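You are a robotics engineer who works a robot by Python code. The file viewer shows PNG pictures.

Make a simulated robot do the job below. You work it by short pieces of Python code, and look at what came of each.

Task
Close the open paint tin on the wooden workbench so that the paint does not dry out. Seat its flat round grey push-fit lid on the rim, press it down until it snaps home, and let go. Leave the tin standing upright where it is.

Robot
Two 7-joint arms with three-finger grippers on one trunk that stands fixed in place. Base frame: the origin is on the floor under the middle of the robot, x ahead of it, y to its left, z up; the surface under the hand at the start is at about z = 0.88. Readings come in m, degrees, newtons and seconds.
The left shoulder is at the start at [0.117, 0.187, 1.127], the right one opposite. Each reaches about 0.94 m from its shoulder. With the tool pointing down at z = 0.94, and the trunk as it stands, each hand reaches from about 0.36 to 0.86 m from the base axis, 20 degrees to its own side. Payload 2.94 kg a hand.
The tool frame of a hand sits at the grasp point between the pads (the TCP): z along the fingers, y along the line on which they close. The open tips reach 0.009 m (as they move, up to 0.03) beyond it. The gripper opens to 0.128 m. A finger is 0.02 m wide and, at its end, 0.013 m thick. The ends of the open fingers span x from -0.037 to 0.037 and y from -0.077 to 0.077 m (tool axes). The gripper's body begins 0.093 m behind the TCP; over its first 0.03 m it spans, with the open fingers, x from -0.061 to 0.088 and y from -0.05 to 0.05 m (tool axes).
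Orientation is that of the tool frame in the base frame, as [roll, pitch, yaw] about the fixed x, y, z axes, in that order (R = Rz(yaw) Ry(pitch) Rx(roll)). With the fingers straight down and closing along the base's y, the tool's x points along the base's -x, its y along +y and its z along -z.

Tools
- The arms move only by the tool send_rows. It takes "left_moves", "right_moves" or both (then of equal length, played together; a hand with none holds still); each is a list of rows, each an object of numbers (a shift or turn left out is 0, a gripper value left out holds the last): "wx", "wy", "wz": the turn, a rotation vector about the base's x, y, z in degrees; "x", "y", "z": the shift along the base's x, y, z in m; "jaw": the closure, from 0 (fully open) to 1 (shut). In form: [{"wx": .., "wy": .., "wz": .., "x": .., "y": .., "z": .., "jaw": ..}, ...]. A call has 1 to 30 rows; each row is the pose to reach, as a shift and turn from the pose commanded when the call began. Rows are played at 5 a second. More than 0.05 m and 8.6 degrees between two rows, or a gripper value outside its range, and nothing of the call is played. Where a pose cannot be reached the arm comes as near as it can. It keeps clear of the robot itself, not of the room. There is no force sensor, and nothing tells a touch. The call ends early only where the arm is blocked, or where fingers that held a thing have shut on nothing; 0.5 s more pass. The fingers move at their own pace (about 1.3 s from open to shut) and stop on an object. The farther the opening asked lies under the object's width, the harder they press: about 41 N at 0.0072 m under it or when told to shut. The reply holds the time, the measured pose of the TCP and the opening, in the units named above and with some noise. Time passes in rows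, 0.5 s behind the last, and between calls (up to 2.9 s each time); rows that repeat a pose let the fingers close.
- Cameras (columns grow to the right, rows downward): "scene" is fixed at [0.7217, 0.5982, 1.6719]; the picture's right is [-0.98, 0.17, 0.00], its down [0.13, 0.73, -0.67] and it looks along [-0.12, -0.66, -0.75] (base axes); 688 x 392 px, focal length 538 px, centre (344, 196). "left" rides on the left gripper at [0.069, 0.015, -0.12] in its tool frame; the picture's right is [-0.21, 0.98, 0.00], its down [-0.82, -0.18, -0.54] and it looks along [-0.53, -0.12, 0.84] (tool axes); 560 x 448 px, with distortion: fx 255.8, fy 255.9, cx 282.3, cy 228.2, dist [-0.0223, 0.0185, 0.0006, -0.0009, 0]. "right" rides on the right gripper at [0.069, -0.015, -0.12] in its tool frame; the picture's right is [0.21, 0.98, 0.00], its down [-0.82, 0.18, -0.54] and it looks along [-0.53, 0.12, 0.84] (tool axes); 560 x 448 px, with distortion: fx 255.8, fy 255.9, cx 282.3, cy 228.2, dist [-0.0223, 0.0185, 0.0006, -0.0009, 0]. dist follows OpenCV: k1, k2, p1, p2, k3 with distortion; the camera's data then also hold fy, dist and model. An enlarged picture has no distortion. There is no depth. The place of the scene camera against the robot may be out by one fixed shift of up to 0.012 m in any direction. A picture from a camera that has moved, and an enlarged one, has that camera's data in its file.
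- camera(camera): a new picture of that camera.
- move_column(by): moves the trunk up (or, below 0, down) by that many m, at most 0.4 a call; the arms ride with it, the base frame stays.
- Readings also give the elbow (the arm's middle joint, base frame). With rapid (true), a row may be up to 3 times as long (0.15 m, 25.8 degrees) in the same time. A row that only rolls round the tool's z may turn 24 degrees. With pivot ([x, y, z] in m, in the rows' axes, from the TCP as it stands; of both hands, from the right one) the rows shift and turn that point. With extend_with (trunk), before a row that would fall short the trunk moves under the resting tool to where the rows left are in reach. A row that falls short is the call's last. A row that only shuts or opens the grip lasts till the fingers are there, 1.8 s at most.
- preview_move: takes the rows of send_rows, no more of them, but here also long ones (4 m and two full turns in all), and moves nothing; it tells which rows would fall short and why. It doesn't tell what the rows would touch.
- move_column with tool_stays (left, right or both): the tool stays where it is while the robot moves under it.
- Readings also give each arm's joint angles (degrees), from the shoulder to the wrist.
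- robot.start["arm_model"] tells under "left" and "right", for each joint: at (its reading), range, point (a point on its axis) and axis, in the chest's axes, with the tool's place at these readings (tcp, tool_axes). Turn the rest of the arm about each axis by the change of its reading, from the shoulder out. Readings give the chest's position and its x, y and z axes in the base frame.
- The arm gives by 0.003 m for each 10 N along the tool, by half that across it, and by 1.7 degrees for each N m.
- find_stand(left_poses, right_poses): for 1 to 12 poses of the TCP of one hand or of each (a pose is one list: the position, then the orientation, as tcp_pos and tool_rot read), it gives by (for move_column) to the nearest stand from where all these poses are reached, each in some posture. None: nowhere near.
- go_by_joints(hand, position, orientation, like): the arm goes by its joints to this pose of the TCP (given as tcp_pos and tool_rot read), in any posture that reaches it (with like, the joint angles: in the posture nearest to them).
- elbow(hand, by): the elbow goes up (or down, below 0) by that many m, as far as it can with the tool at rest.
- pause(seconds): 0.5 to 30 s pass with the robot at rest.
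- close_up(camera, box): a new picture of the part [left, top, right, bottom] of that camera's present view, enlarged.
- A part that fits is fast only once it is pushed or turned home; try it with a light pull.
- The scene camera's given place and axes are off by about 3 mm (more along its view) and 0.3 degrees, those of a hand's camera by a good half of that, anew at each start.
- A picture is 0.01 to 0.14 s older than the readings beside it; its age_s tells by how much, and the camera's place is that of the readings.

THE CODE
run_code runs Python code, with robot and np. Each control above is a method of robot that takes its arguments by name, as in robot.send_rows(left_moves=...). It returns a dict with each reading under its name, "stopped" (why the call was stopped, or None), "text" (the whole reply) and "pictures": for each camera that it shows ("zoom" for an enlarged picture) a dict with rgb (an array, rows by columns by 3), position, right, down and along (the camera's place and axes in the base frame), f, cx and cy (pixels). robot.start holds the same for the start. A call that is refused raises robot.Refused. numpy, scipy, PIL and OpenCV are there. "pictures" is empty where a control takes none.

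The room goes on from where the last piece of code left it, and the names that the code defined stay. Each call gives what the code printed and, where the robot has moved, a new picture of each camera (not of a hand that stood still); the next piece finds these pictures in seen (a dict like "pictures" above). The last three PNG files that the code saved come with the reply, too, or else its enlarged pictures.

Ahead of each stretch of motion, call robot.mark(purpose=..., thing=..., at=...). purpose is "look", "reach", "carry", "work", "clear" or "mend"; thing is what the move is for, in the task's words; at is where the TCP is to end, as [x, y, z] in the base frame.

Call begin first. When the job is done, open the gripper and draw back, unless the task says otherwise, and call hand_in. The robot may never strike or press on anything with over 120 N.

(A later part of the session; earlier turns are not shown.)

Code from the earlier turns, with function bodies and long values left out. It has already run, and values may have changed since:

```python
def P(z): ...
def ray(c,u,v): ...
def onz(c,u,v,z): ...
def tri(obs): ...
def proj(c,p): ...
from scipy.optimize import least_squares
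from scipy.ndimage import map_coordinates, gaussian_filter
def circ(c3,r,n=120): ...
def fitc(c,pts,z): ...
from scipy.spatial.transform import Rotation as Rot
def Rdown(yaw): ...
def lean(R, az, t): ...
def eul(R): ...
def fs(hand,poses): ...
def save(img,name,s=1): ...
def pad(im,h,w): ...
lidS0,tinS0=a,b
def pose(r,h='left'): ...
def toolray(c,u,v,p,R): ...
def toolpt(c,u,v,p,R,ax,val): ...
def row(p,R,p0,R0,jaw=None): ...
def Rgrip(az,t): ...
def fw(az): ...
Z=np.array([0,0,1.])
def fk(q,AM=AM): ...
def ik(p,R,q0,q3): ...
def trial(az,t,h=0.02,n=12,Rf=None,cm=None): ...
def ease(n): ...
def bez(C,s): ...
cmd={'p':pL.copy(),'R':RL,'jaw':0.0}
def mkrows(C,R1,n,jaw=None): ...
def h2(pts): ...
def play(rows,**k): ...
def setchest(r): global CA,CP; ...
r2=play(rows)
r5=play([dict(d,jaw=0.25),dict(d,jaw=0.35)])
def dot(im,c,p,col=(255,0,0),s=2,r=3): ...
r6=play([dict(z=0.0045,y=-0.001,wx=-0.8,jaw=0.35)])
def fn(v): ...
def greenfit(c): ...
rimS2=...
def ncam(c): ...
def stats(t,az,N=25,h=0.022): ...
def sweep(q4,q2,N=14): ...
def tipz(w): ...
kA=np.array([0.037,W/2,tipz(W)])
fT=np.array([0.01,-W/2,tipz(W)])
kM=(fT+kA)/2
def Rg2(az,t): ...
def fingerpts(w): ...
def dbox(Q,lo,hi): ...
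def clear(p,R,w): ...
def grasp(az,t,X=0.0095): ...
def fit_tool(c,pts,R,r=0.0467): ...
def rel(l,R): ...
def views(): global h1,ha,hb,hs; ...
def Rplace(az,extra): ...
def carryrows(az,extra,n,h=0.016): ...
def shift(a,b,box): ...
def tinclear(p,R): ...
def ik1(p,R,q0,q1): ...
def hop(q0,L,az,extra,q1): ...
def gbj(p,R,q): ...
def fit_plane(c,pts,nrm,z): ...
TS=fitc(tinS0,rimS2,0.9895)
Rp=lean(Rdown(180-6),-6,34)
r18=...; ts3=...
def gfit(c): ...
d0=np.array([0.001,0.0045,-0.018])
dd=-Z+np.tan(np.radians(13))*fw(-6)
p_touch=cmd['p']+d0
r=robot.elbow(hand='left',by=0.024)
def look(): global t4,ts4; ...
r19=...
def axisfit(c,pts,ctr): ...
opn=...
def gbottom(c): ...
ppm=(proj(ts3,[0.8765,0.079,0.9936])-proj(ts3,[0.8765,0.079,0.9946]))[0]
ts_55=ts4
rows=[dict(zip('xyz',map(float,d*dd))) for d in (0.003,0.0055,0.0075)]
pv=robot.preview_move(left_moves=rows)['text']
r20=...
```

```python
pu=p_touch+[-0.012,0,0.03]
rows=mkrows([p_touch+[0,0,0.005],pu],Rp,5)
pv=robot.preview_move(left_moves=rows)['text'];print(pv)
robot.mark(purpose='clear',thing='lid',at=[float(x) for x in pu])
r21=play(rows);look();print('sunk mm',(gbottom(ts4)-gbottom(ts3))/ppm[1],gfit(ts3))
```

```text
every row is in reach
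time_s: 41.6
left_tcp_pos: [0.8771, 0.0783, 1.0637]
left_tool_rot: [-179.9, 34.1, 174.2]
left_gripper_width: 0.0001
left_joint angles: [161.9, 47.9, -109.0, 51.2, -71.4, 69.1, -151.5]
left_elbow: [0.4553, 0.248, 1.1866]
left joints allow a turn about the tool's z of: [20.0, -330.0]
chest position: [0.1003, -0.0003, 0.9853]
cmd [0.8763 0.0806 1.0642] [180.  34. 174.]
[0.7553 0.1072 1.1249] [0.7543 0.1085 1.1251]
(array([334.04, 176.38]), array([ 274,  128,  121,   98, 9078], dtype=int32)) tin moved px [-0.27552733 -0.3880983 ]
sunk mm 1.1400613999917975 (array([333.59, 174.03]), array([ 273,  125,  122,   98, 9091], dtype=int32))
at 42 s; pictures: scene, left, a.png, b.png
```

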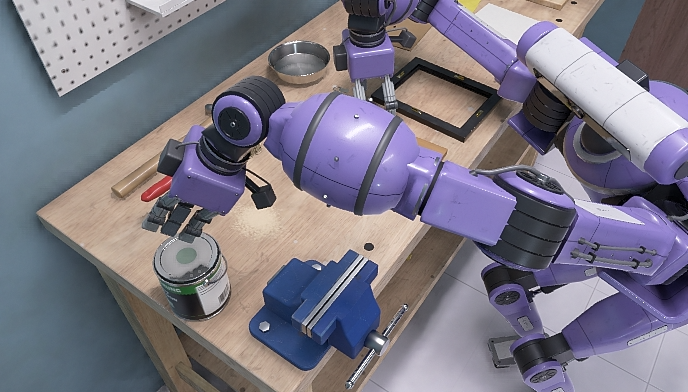

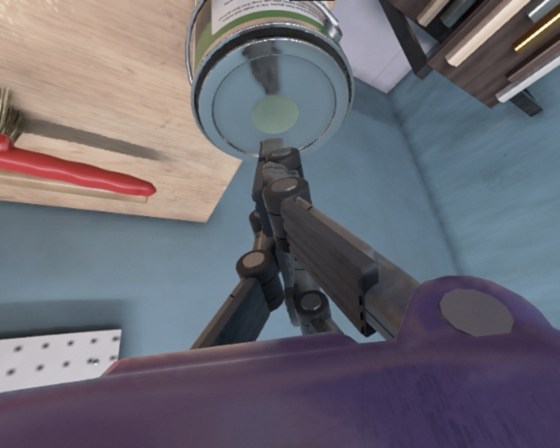

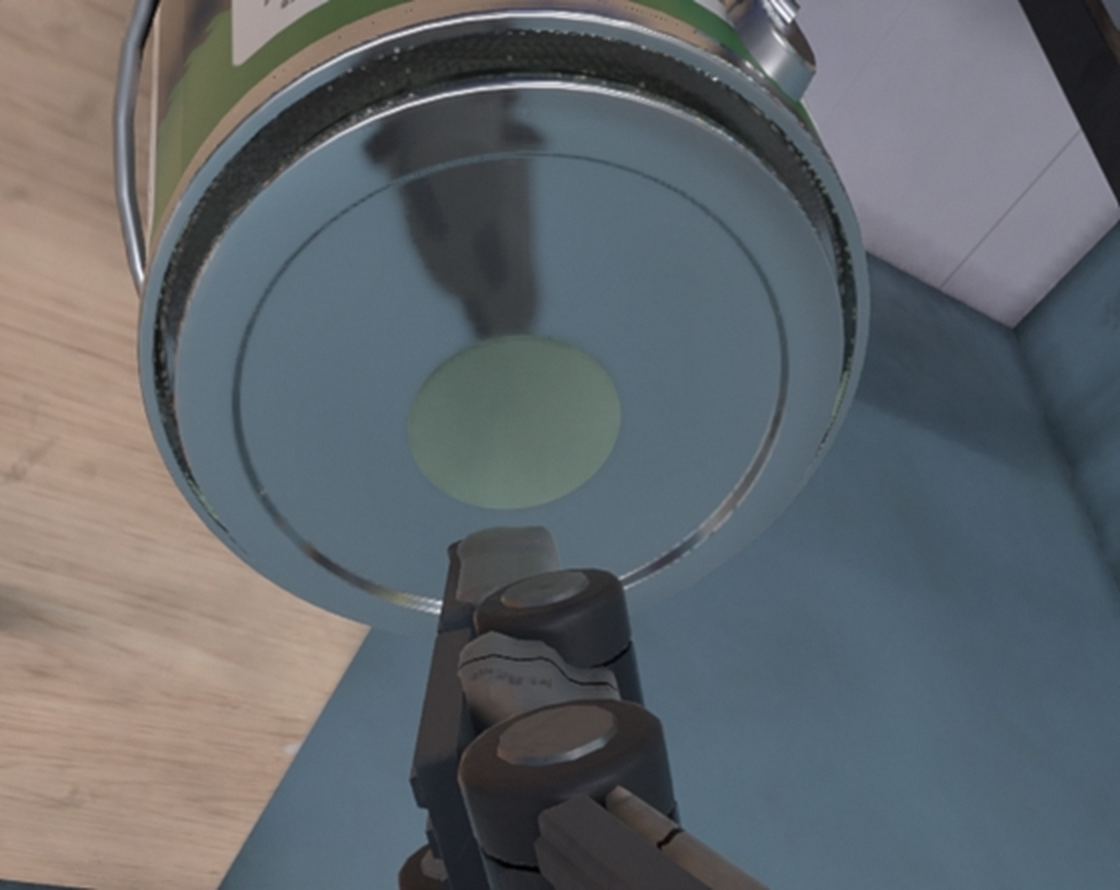

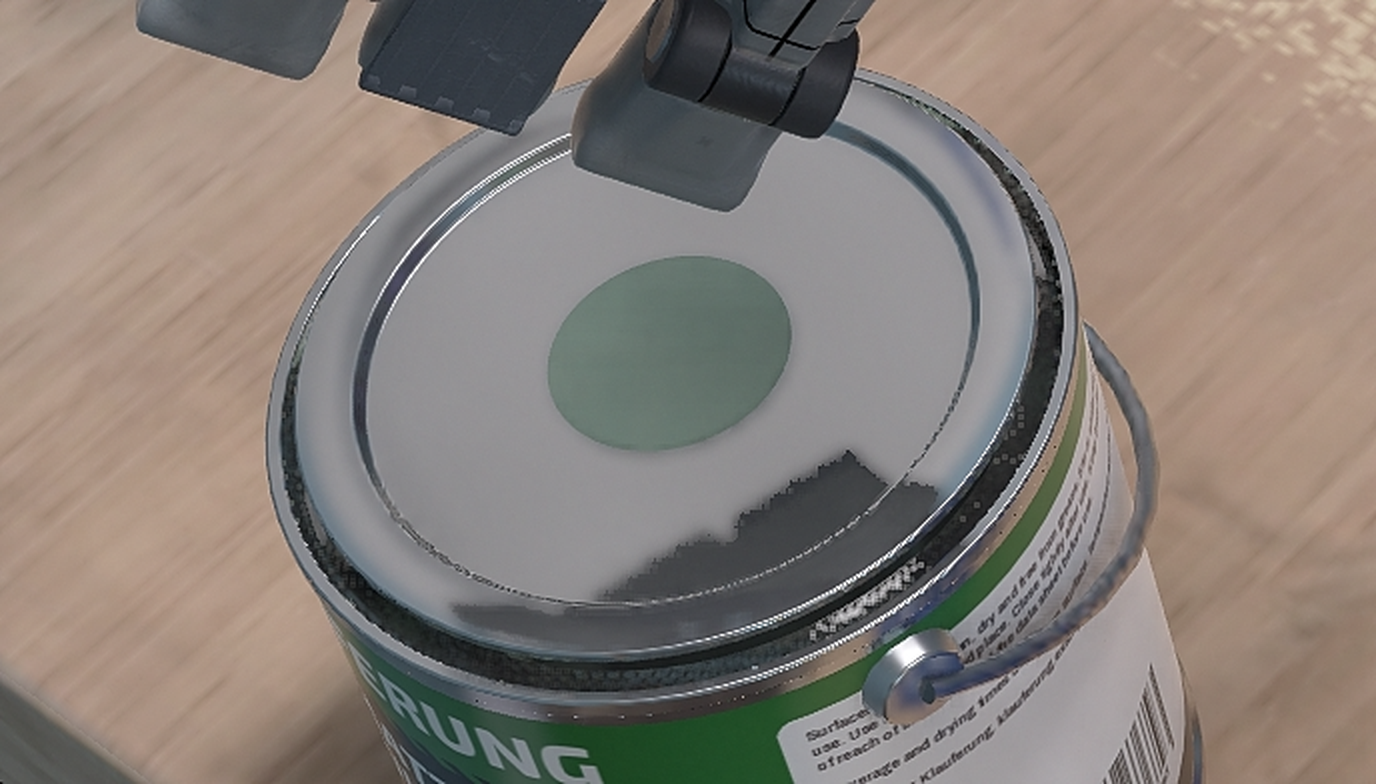

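```python
for nm,r in (('hover',r18),('14mm',r19),('21mm',r20),('off',r21),('table0',r2),('table1',r5),('table2',r6)):
    A=np.array(r['chest axes']).T
    print(nm,r['chest position'],Rot.from_matrix(A).as_euler('xyz',degrees=True).round(2),r['right_tcp_pos'],r['right_tool_rot'],r['right_joint angles'])
A0=np.array(r18['chest axes']).T;c0=np.array(r18['chest position'])
for r in (r19,r20):
    A=np.array(r['chest axes']).T;c=np.array(r['chest position']);p=np.array(r['left_tcp_pos']);pr=np.array(r['right_tcp_pos'])
    print('trunk share left',(p-(c0+A0@A.T@(p-c))).round(4),'right',(pr-(c0+A0@A.T@(pr-c))).round(4),'right moved',(pr-np.array(r18['right_tcp_pos'])).round(4))
k=P(robot.close_up(camera='left',box=[235,15,335,65]));save(255*(np.array(k['rgb'])/255.)**0.6,'b.png',2)
save(255*(np.vstack([np.array(x['rgb'])[290:370,200:520] for x in (tinS0,ts3,ts_55,ts4)])/255.)**0.6,'a.png',3)
```

```text
hover [0.1008, 0.0002, 0.9857] [1.000e-02 4.035e+01 1.000e-02] [0.5289, -0.2223, 0.991] [179.9, -2.7, 179.9] [132.1, 86.4, -55.3, 108.9, -64.0, 114.8, -119.0]
14mm [0.0972, 0.001, 0.9861] [-1.000e-02  4.026e+01 -1.000e-02] [0.5269, -0.2218, 0.991] [179.9, -2.7, -180.0] [132.3, 86.3, -55.2, 108.8, -64.0, 114.9, -119.0]
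21mm [0.096, 0.0005, 0.9868] [-2.000e-02  4.016e+01 -1.000e-02] [0.5242, -0.222, 0.9919] [179.9, -2.7, -180.0] [132.1, 86.4, -55.3, 108.9, -64.0, 114.8, -119.0]
off [0.1003, -0.0003, 0.9853] [ 0.   40.39  0.  ] [0.5289, -0.2208, 0.9919] [179.9, -2.7, -180.0] [132.3, 86.3, -55.2, 108.8, -63.9, 115.0, -119.0]
table0 [0.1001, -0.0005, 0.983] [ 0.   40.51  0.  ] [0.5277, -0.2222, 0.9914] [179.9, -2.7, 179.9] [132.7, 86.3, -55.1, 108.7, -63.7, 115.3, -118.8]
table1 [0.0994, -0.0004, 0.9848] [2.000e-02 4.045e+01 1.000e-02] [0.5278, -0.2223, 0.9912] [179.9, -2.7, 179.9] [132.7, 86.3, -55.2, 108.7, -63.8, 115.2, -118.9]
table2 [0.0998, -0.0002, 0.985] [ 0.   40.47  0.  ] [0.5282, -0.2223, 0.9911] [179.9, -2.7, 179.9] [132.6, 86.3, -55.2, 108.7, -63.8, 115.2, -118.9]
trunk share left [-0.0037  0.0007  0.0016] right [-0.0036  0.0008  0.0011] right moved [-0.002   0.0005  0.    ]
trunk share left [-0.005   0.0003  0.0038] right [-0.0048  0.0003  0.0026] right moved [-0.0047  0.0003  0.0009]
at 44 s; pictures: b.png, a.png
```

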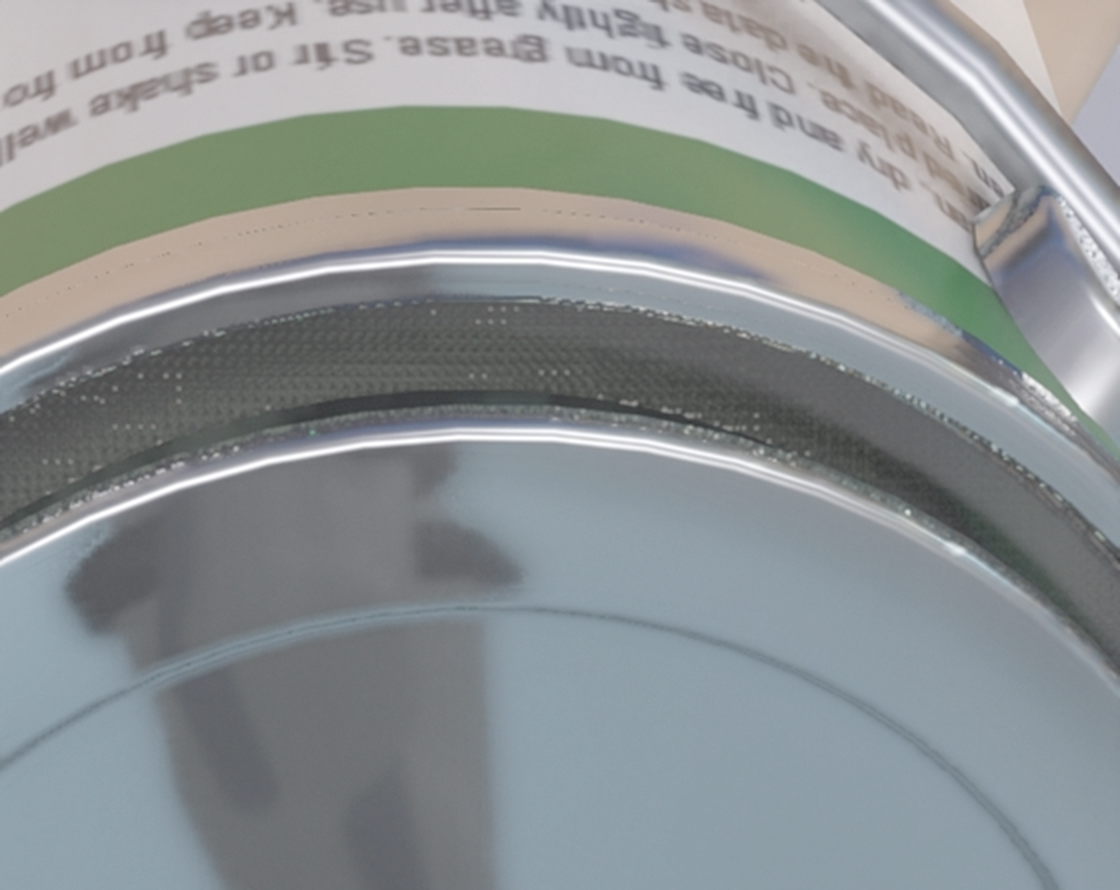

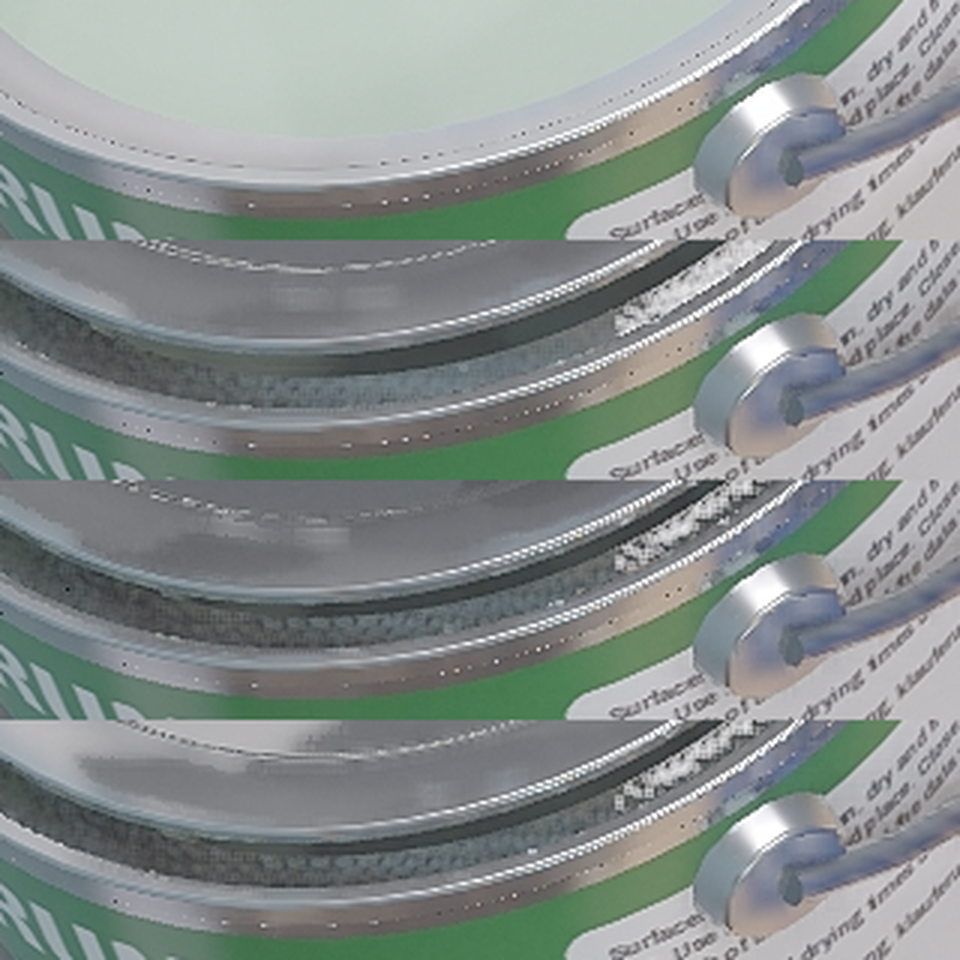

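```python
ts_pressed=ts4;setchest(r21);qn=np.array(r21['left_joint angles'])
def Rg3(az,t):
    v=kA-(fT+[0,-0.003,0]);off=np.degrees(np.arctan2(v[0],v[1]));return lean(Rdown(180+az-off),az,t)
def grasp3(az,t,X=0.009):
    R=Rg3(az,t);v=R.apply(kA-fT);f=np.array([v[1],-v[0],0]);f/=np.linalg.norm(f)
    p=np.array([0.8738,0.0845,0])+X*f-R.apply(kM);p[2]=0.9895-R.apply(kA)[2];return p,R
pq,Rq=grasp3(8,30);ph_,Rh_=grasp3(8,32);ph_=ph_+0.027*Z
qh,e=ik1(ph_,Rh_,np.array([165,38,-128,44,-60,67,-150.]),167.5);print(qh.round(1),e,ik(pq,Rq,qh,qh[2])[0].round(1))
tp=np.array([[0.037,-0.005,0.029],[0.037,0.008,0.029],[0.01,-0.008,0.029]])
print(min((lambda p,R:(p+R.apply(tp))[:,2].min())(*fk(qn+s*(qh-qn))[:2]) for s in np.linspace(0,1,21))-0.9934)
robot.mark(purpose='reach',thing='lid',at=[float(x) for x in pq])
try:
    r22=gbj(ph_,Rh_,qh);setchest(r22)
    rows=mkrows([cmd['p'],pq+0.003*Z],Rq,6,jaw=1-0.102/0.128)
    pv=robot.preview_move(left_moves=rows)['text'];print(pv)
    if pv.startswith('every') and not r22['stopped']:
        r23=play(rows)
    look()
except robot.Refused as e: print('refused',e)
```

```text
[ 167.5   34.4 -141.4   39.7  -43.7   65.6 -163.4] 7.376564324814836e-14 [ 165.7   34.4 -141.4   40.3  -43.    65.1 -163.4]
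0.00014925952413846755
refused it found no way there; nothing moved
at 44 s; pictures: scene
```

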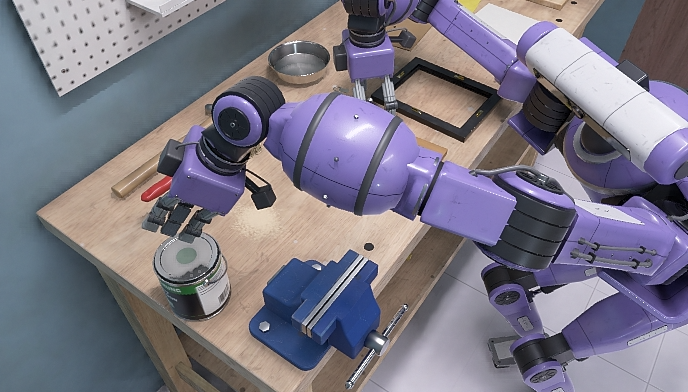

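```python
pq,Rq=grasp3(8,34)
r=robot.elbow(hand='left',by=0.028);print(r['time_s'],r['left_tcp_pos'],r['left_joint angles'],r['stopped'])
rows=mkrows([cmd['p'],pq+0.035*Z,pq+0.003*Z],Rq,8,jaw=1-0.102/0.128)
for i,rw in enumerate(rows):
    R=Rot.from_rotvec(np.radians([rw['w'+a] for a in 'xyz']))*cmd['R'];p=cmd['p']+[rw[a] for a in 'xyz']
    w_=float(np.clip(((i+1)*0.2+0.25-0.73)*0.098,0,0.102))
    Q=p+R.apply(fingerpts(w_));ins=np.hypot(Q[:,0]-0.874,Q[:,1]-0.0845)<0.047
    print(i,round(w_,3),round(float(Q[ins,2].min()-0.9934),4) if ins.any() else None)
print(robot.preview_move(left_moves=rows)['text'])
```

```text
47.0 [0.8766, 0.0797, 1.064] [168.0, 45.1, -125.4, 50.9, -56.9, 63.1, -154.8] None
0 0.0 0.0252
1 0.0 0.0246
2 0.012 0.0228
3 0.031 0.019
4 0.051 0.0134
5 0.071 0.0069
6 0.09 0.0131
7 0.102 0.1224
every row is in reach
at 47 s; pictures: scene
```

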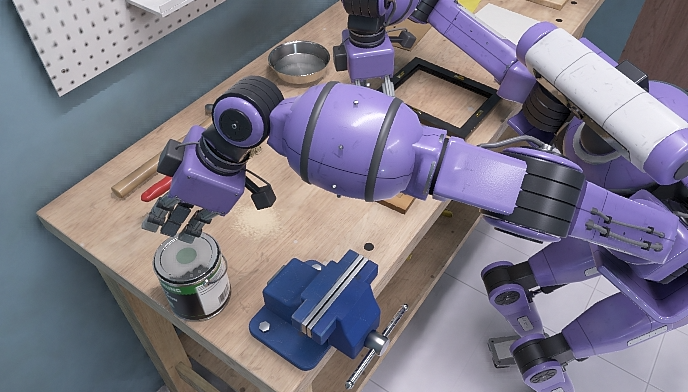

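```python
rows=mkrows([cmd['p'],pq+0.038*Z,pq+0.003*Z],Rq,9,jaw=1-0.102/0.128)
r23=play(rows)
t5=P(robot.close_up(camera='left',box=[150,30,400,230]));print(t5['position'],(cmd['p']+cmd['R'].apply([0.069,0.015,-0.12])).round(4))
ts5=P(robot.close_up(camera='scene',box=[148,226,228,292]));print(shift(ts_pressed,ts5,(400,330,600,390)))
save(t5['rgb'],'a.png',2);save(ts5['rgb'],'b.png',2)
```

```text
time_s: 51.3
left_tcp_pos: [0.8911, 0.0802, 1.0237]
left_tool_rot: [169.7, 32.8, 169.1]
left_gripper_width: 0.1013
left_joint angles: [165.9, 39.9, -130.5, 49.5, -59.9, 62.4, -154.1]
left_elbow: [0.451, 0.2012, 1.1995]
left joints allow a turn about the tool's z of: [10.0, -330.0]
chest position: [0.1007, -0.0005, 0.9858]
cmd [0.8896 0.0804 1.0241] [169.65  32.57 169.26]
[0.7679 0.0962 1.087 ] [0.7674 0.0966 1.0888]
[ 0.12286665 -0.05752418]
at 51 s; pictures: scene, left, a.png, b.png
```

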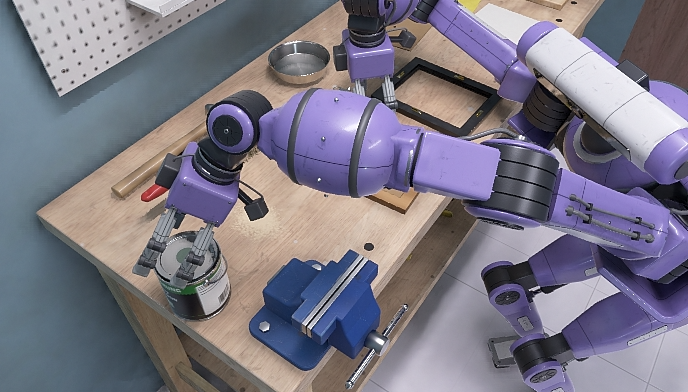

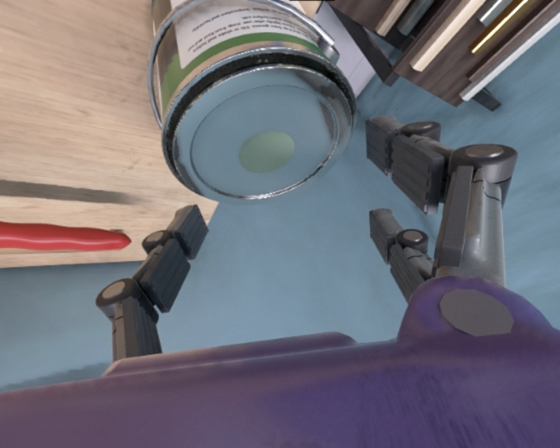

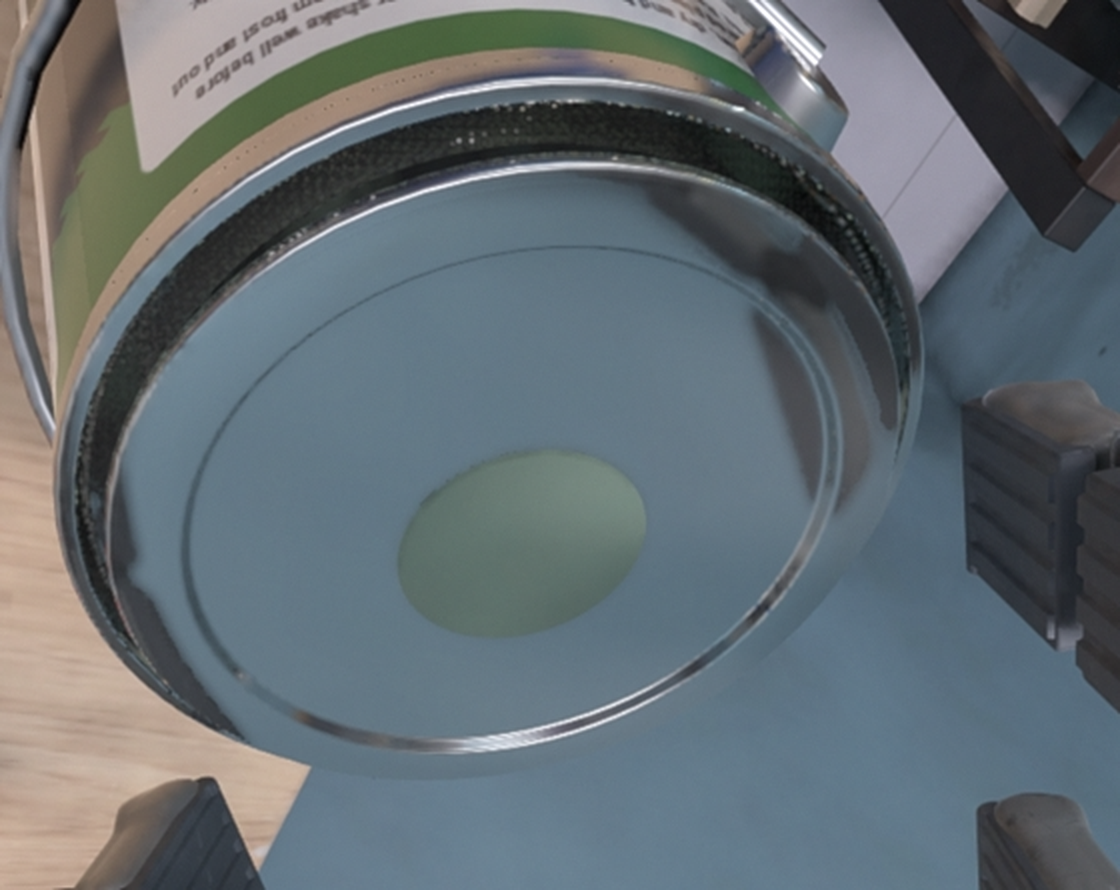

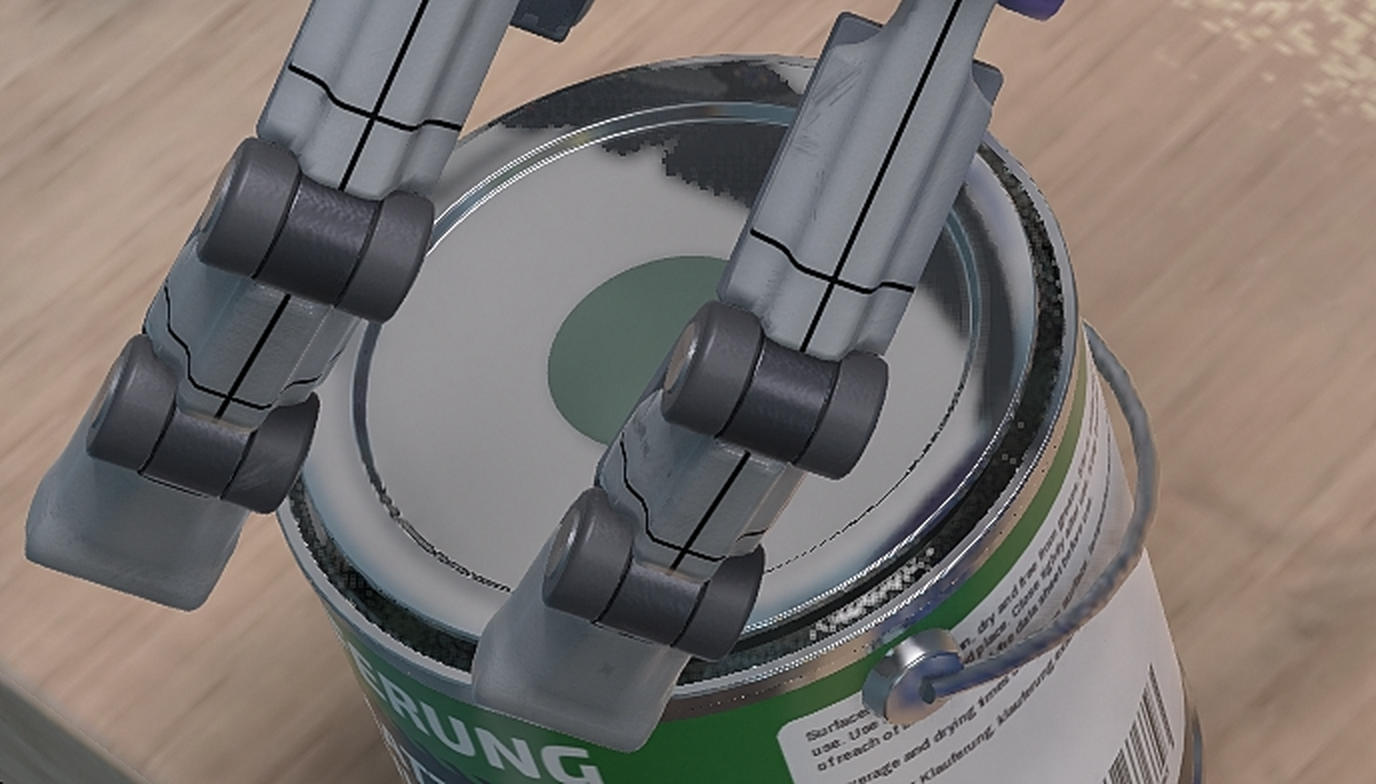

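```python
lidL5=h2([(898,425),(880,510),(830,600),(760,665),(650,732),(540,768),(410,781),(310,766),(245,742),(160,675),(107,525),(160,360),(290,250),(590,164),(750,197),(850,285)])
Rc=Rot.from_matrix(np.array([t5['right'],t5['down'],t5['along']]).T@np.array([ncam(t5)[k] for k in('right','down','along')]))
l5,e=fit_tool(t5,lidL5,Rc);print(l5.round(4),e,rel(l5,Rc))
rimL5=h2([(225,735),(150,688),(85,610),(53,480),(85,350),(170,232),(300,145),(570,79),(720,97),(840,170),(905,262),(925,370),(910,465)])
r5_,e=fit_tool(t5,rimL5,Rc,0.0514);print(r5_.round(4),e,rel(r5_,Rc))
print(fitc(t5,lidL5,0.9934),fitc(t5,rimL5,0.9895))
```

```text
[ 0.0304 -0.0017  0.0155] 0.0008264000832904211 [-0.0099  0.0003  0.0016  0.0022  0.0035]
[ 0.0328 -0.0022  0.0193] 0.00042318344315106504 [-0.0098  0.0004 -0.0029 -0.0023 -0.0009]
(array([0.8737, 0.0844, 0.0467]), np.float64(0.0008)) (array([0.8732, 0.0846, 0.051 ]), np.float64(0.0004))
at 51 s; pictures: none, as the robot has not moved
```

```python
robot.mark(purpose='work',thing='lid',at=[float(x) for x in cmd['p']+[0,0,0.002]])
r24=play([dict(z=-0.0012,x=-0.0006,jaw=1-0.0905/0.128)])
def look2():
    t=P(robot.close_up(camera='left',box=[150,30,400,230]));print(t['position'],(cmd['p']+cmd['R'].apply([0.069,0.015,-0.12])).round(4))
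    s=P(robot.close_up(camera='scene',box=[148,226,228,292]));print('tin',shift(ts5,s,(400,345,600,390)),'lid',shift(ts5,s,(262,150,300,215)))
    return t,s
t6,ts6=look2()
if 0.0912<r24['left_gripper_width']<0.096:
    r25=play([dict(z=0.0015),dict(z=0.003)])
    t7,ts7=look2()
    save(np.hstack([t6['rgb'],t7['rgb']]),'a.png',1.3);save(np.vstack([ts6['rgb'],ts7['rgb']]),'b.png',1.5)
else:
    save(t6['rgb'],'a.png',2);save(ts6['rgb'],'b.png',2)
```

```text
time_s: 52.1
left_tcp_pos: [0.8911, 0.0804, 1.0232]
left_tool_rot: [169.4, 32.9, 169.1]
left_gripper_width: 0.0924
left_joint angles: [165.4, 40.4, -128.5, 49.6, -61.9, 63.1, -153.7]
left_elbow: [0.4557, 0.2044, 1.1967]
left joints allow a turn about the tool's z of: [20.0, -330.0]
chest position: [0.0999, 0.0007, 0.9855]
cmd [0.889  0.0804 1.0229] [169.65  32.57 169.26]
[0.7679 0.0963 1.0865] [0.7668 0.0966 1.0876]
tin [-0.55630094 -0.63402706] lid [-0.18697767 -0.8408439 ]
time_s: 53.0
left_tcp_pos: [0.8894, 0.0806, 1.0248]
left_tool_rot: [169.5, 32.9, 169.2]
left_gripper_width: 0.0911
left_joint angles: [164.1, 41.2, -124.8, 49.4, -65.2, 64.6, -153.1]
left_elbow: [0.4543, 0.2063, 1.1928]
left joints allow a turn about the tool's z of: [20.0, -330.0]
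chest position: [0.1011, 0.0004, 0.9866]
cmd [0.889  0.0804 1.0259] [169.65  32.57 169.26]
[0.7685 0.0962 1.0889] [0.7668 0.0966 1.0906]
tin [-0.5471079  -0.65482724] lid [-0.22311348 -0.89405334]
at 53 s; pictures: scene, left, a.png, b.png
```

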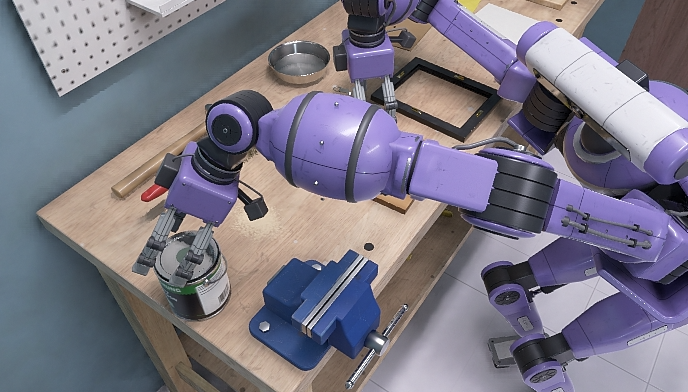

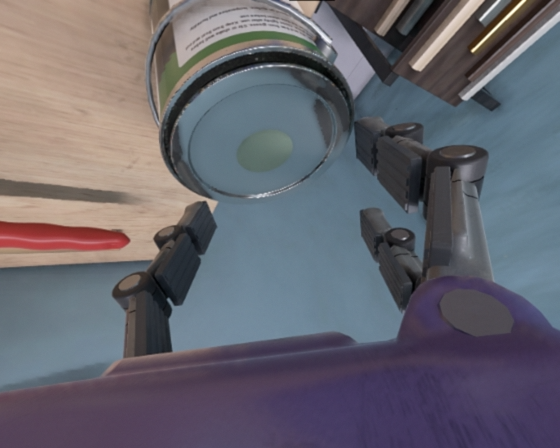

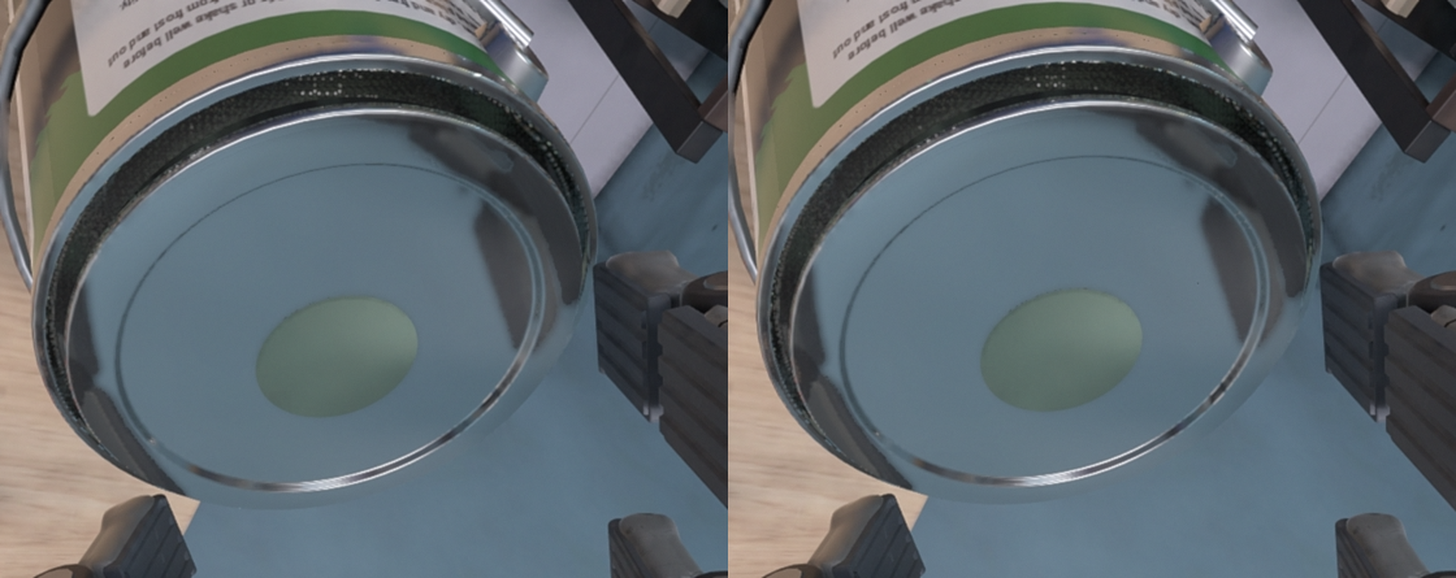

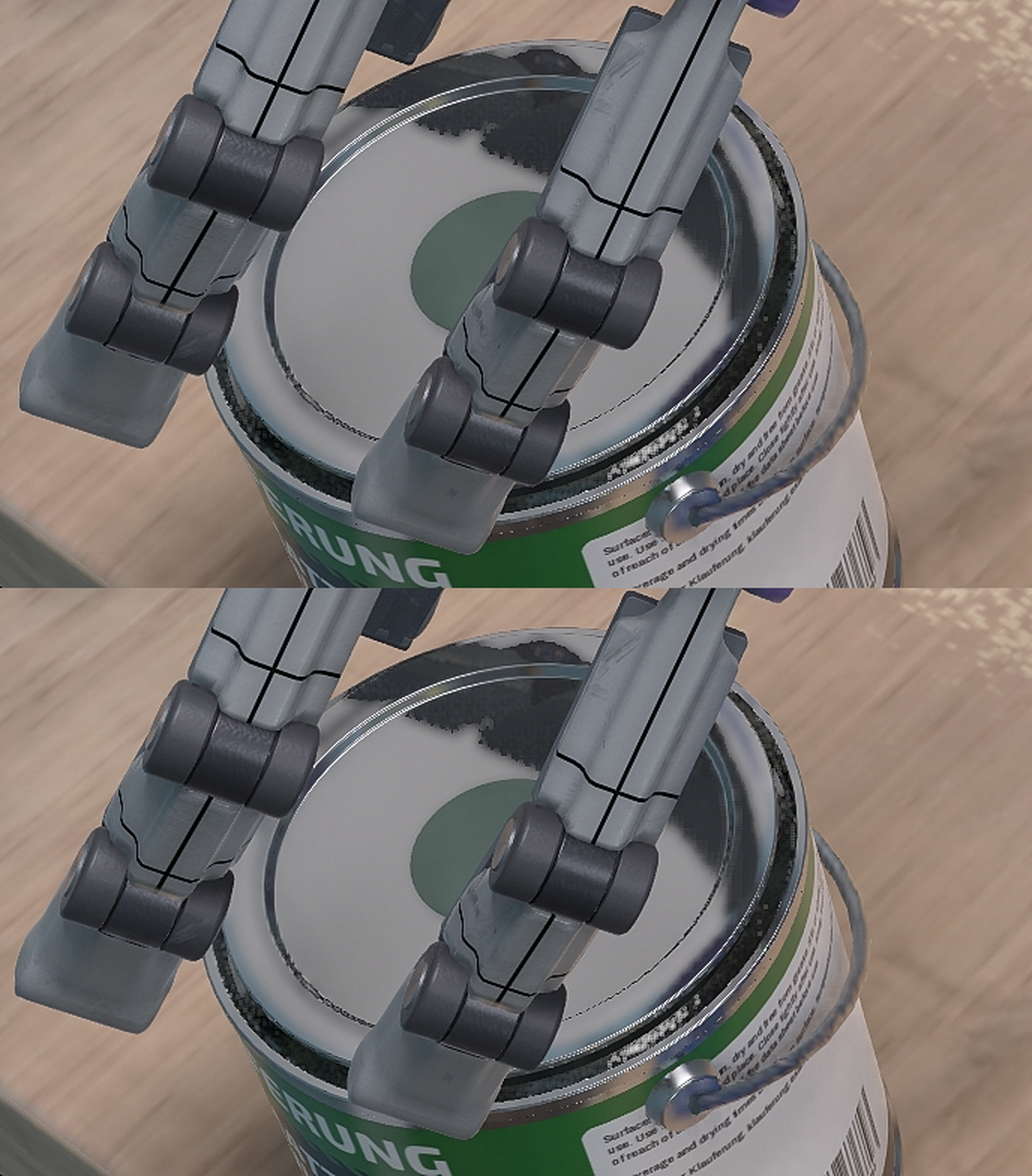

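```python
jo=1-0.099/0.128;jc=1-0.0895/0.128
r26=play([dict(z=-0.001,x=-0.0008,jaw=jo),dict(z=-0.0048,x=-0.0012,jaw=jo),dict(z=-0.0048,x=-0.0012,jaw=jc)])
t6,ts6=look2();print(greenfit(t5),greenfit(t6))
save(t6['rgb'],'a.png',2);save(ts6['rgb'],'b.png',2)
```

```text
time_s: 54.5
left_tcp_pos: [0.8877, 0.0801, 1.0201]
left_tool_rot: [169.4, 32.9, 169.1]
left_gripper_width: 0.0939
left_joint angles: [163.5, 42.3, -122.6, 51.0, -68.0, 64.9, -151.6]
left_elbow: [0.4567, 0.2164, 1.1897]
left joints allow a turn about the tool's z of: [20.0, -330.0]
chest position: [0.1009, 0.0004, 0.9866]
cmd [0.8878 0.0804 1.0211] [169.65  32.57 169.26]
[0.7666 0.0954 1.085 ] [0.7656 0.0966 1.0858]
tin [-0.66832954 -0.6804378 ] lid [-0.7972437 -1.6738639]
(array([260.42, 271.17]), array([ 200,  225,  123,   93, 8714], dtype=int32)) (array([264.53, 287.43]), array([ 204,  243,  122,   90, 8314], dtype=int32))
at 55 s; pictures: scene, left, a.png, b.png
```

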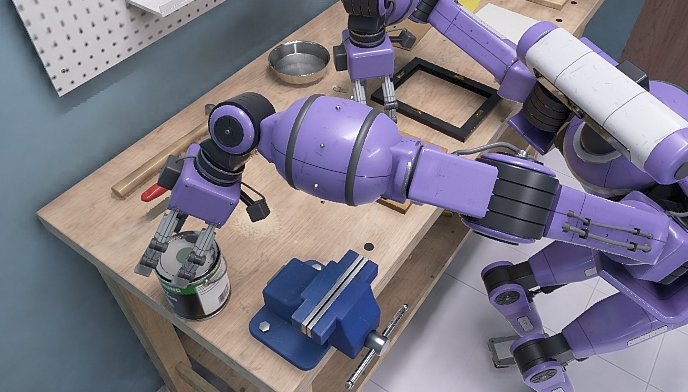

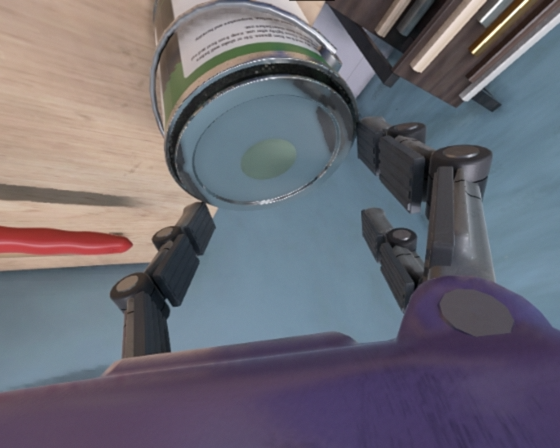

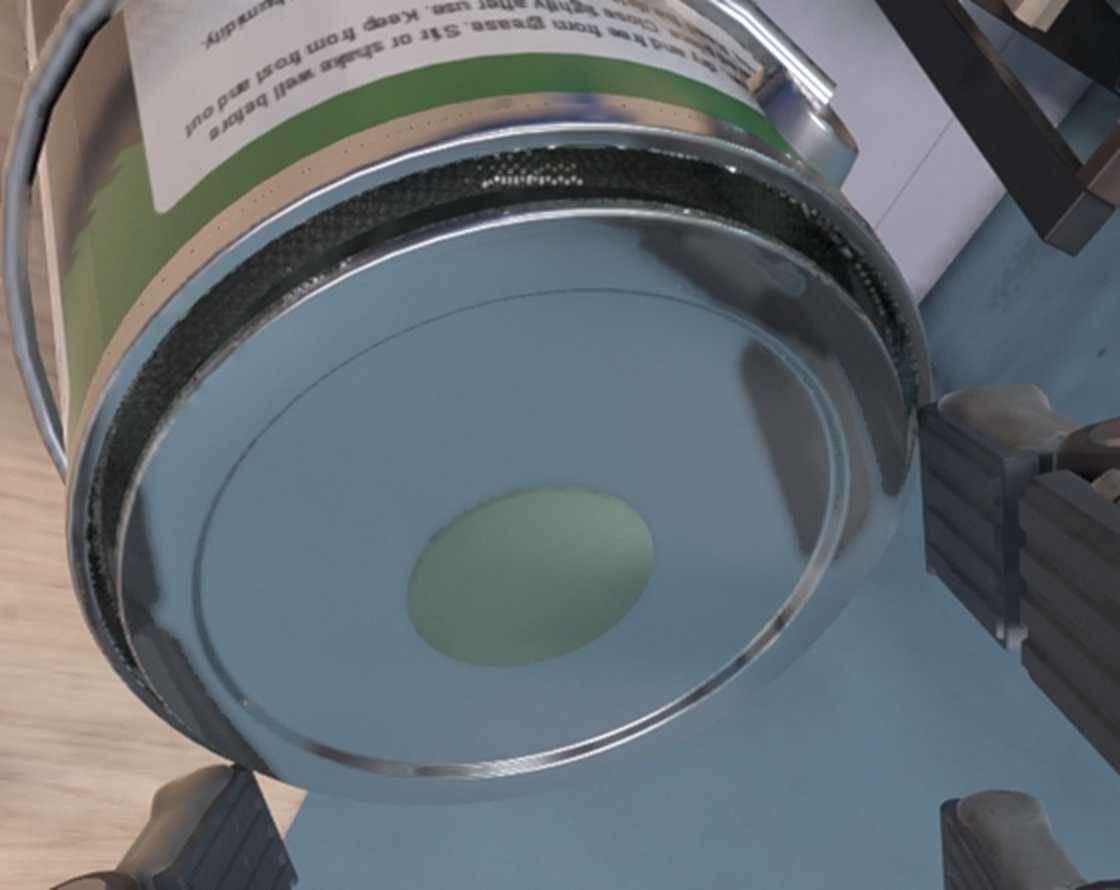

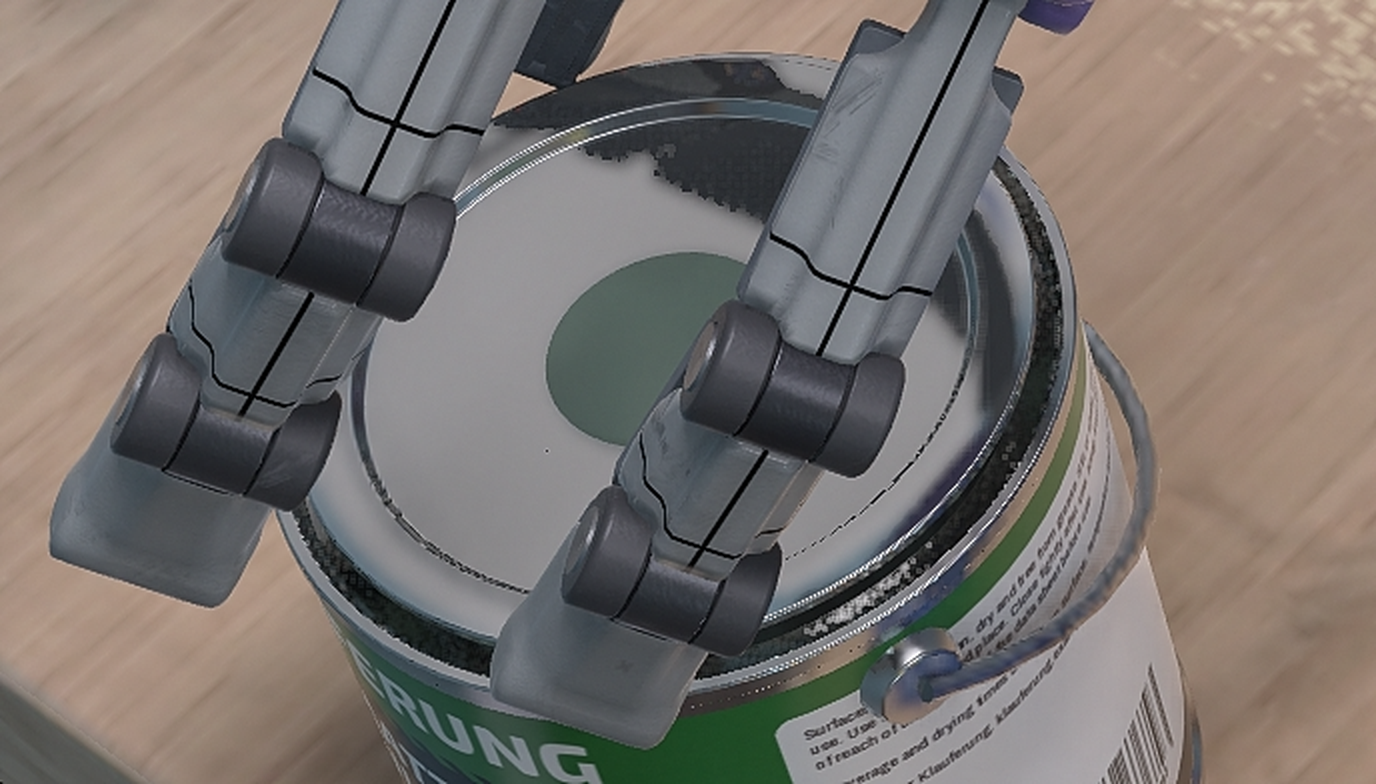

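```python
r27=play([dict(z=0.001),dict(z=0.0022)])
t7,ts7=look2();print(greenfit(t7))
print('since pinch: tin',shift(ts6,ts7,(400,345,600,390)),'lid',shift(ts6,ts7,(262,150,300,215)),'px per mm down',ppm)
save(np.hstack([t6['rgb'],t7['rgb']]),'a.png',1.3);save(np.vstack([ts6['rgb'],ts7['rgb']]),'b.png',1.5)
```

```text
time_s: 55.4
left_tcp_pos: [0.888, 0.0796, 1.0223]
left_tool_rot: [169.5, 32.8, 169.2]
left_gripper_width: 0.0939
left_joint angles: [161.4, 43.2, -116.9, 50.6, -72.8, 67.3, -151.0]
left_elbow: [0.464, 0.2241, 1.1817]
left joints allow a turn about the tool's z of: [20.0, -330.0]
chest position: [0.1002, 0.0002, 0.9865]
cmd [0.8878 0.0804 1.0233] [169.65  32.57 169.26]
[0.7663 0.0969 1.0864] [0.7656 0.0966 1.088 ]
tin [-0.6936718 -0.6828666] lid [-3.66263  -4.707529]
(array([264.55, 287.4 ]), array([ 204,  243,  122,   90, 8288], dtype=int32))
since pinch: tin [-0.02502876  0.00126759] lid [-2.8740737 -3.143323 ] px per mm down [0.84423243 2.25883318]
at 55 s; pictures: scene, a.png, b.png
```

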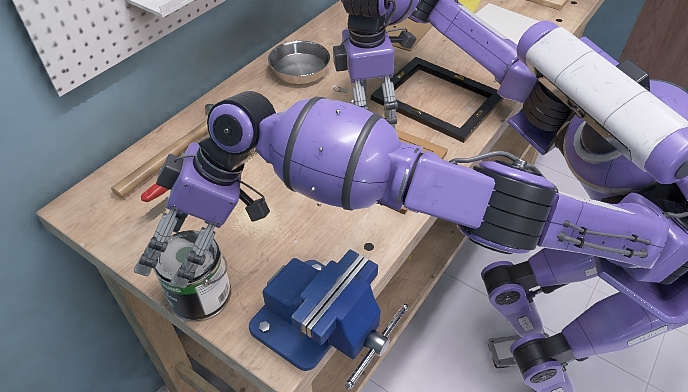

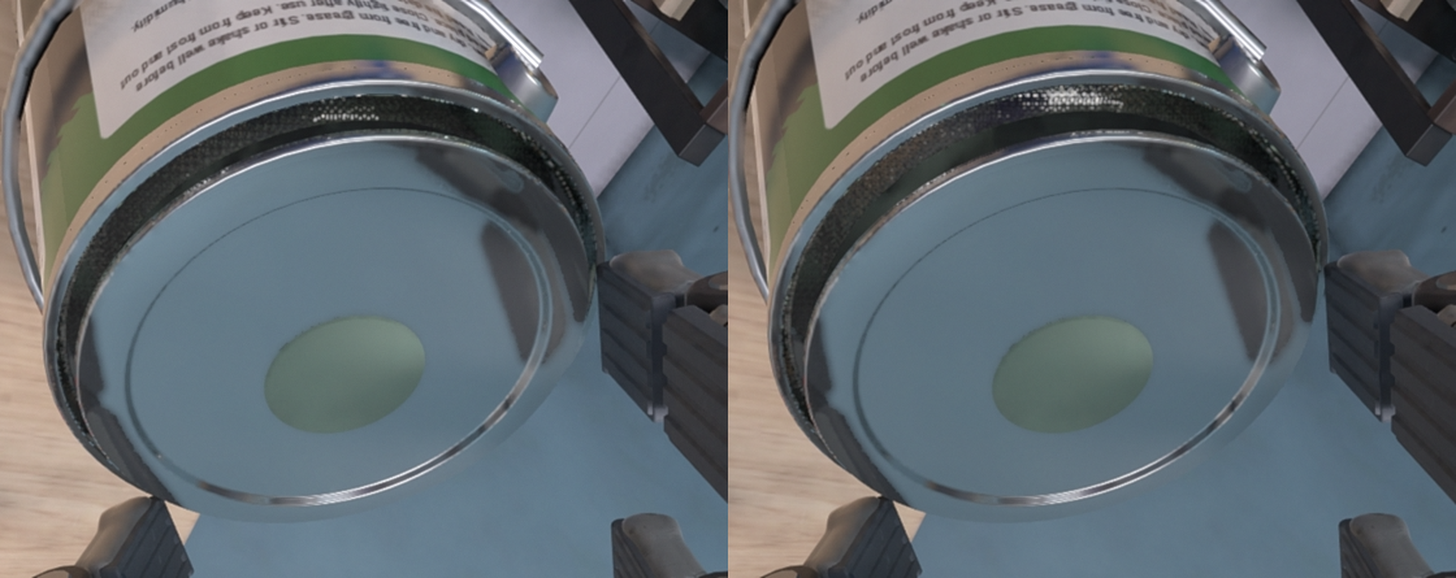

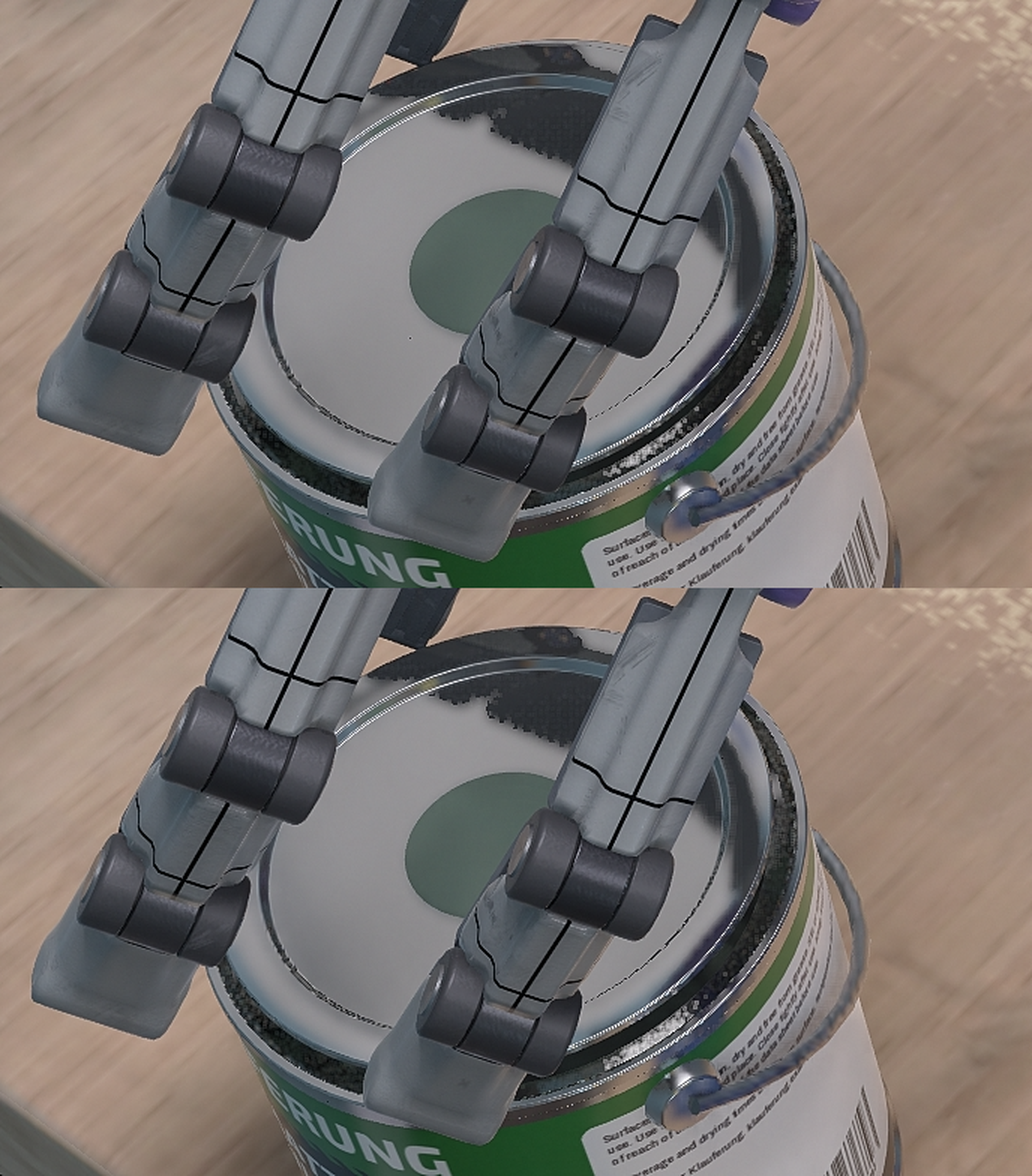

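```python
p_pinch=cmd['p']-[0,0,0.0022];ts_pinch=ts6;t_pinch=t6
robot.mark(purpose='mend',thing='lid',at=[float(x) for x in p_pinch+[0,0,0.025]])
r28=play([dict(z=0.002),dict(z=0.004)])
t8,ts8=look2();print(greenfit(t8))
def gedge(c):
    im=np.array(c['rgb']).astype(float);g=gaussian_filter(im[...,1]-0.5*(im[...,0]+im[...,2]),0.7)
    pts=[]
    for a in np.radians(np.arange(135,285,6)):
        rr=np.arange(25,85,0.1);u=328+rr*np.cos(a);v=168+rr*np.sin(a)
        s=map_coordinates(g,[v,u],order=1);th=(s[:60].mean()+s[-40:].mean())/2;i=np.argmax(s<th);pts.append((u[i],v[i]))
    return pts
def gpos(c,z=0.9925):
    Q=np.array([onz(c,u,v,z) for u,v in gedge(c)])
    s=least_squares(lambda p:np.hypot(Q[:,0]-p[0],Q[:,1]-p[1])-0.0155,[0.8765,0.079],loss='soft_l1',f_scale=0.0002)
    return proj(c,[*s.x,z])[0].round(2)
for nm,c in (('seated',ts3),('pressed',ts_pressed),('before pinch',ts5),('pinch',ts6),('pull',ts7),('now',ts8)): print(nm,gpos(c))
save(np.hstack([t7['rgb'],t8['rgb']]),'a.png',1.3);save(ts8['rgb'],'b.png',2)
```

```text
time_s: 56.3
left_tcp_pos: [0.8883, 0.0808, 1.0273]
left_tool_rot: [169.5, 32.9, 169.1]
left_gripper_width: 0.0939
left_joint angles: [161.0, 43.4, -114.8, 50.1, -74.3, 68.5, -151.2]
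left_elbow: [0.4647, 0.221, 1.179]
left joints allow a turn about the tool's z of: [20.0, -330.0]
chest position: [0.1011, -0.0004, 0.9855]
cmd [0.8878 0.0804 1.0273] [169.65  32.57 169.26]
[0.765  0.098  1.0917] [0.7656 0.0966 1.092 ]
tin [-0.6748256 -0.6714121] lid [ -7.3632765 -13.7041025]
(array([195.69,  98.31]), array([  77,   51,  265,  150, 8913], dtype=int32))
seated [333.65 173.39]
pressed [334.33 176.11]
before pinch [334.58 176.01]
pinch [333.57 174.21]
pull [330.59 170.88]
now [326.54 161.85]
at 56 s; pictures: scene, left, a.png, b.png
```

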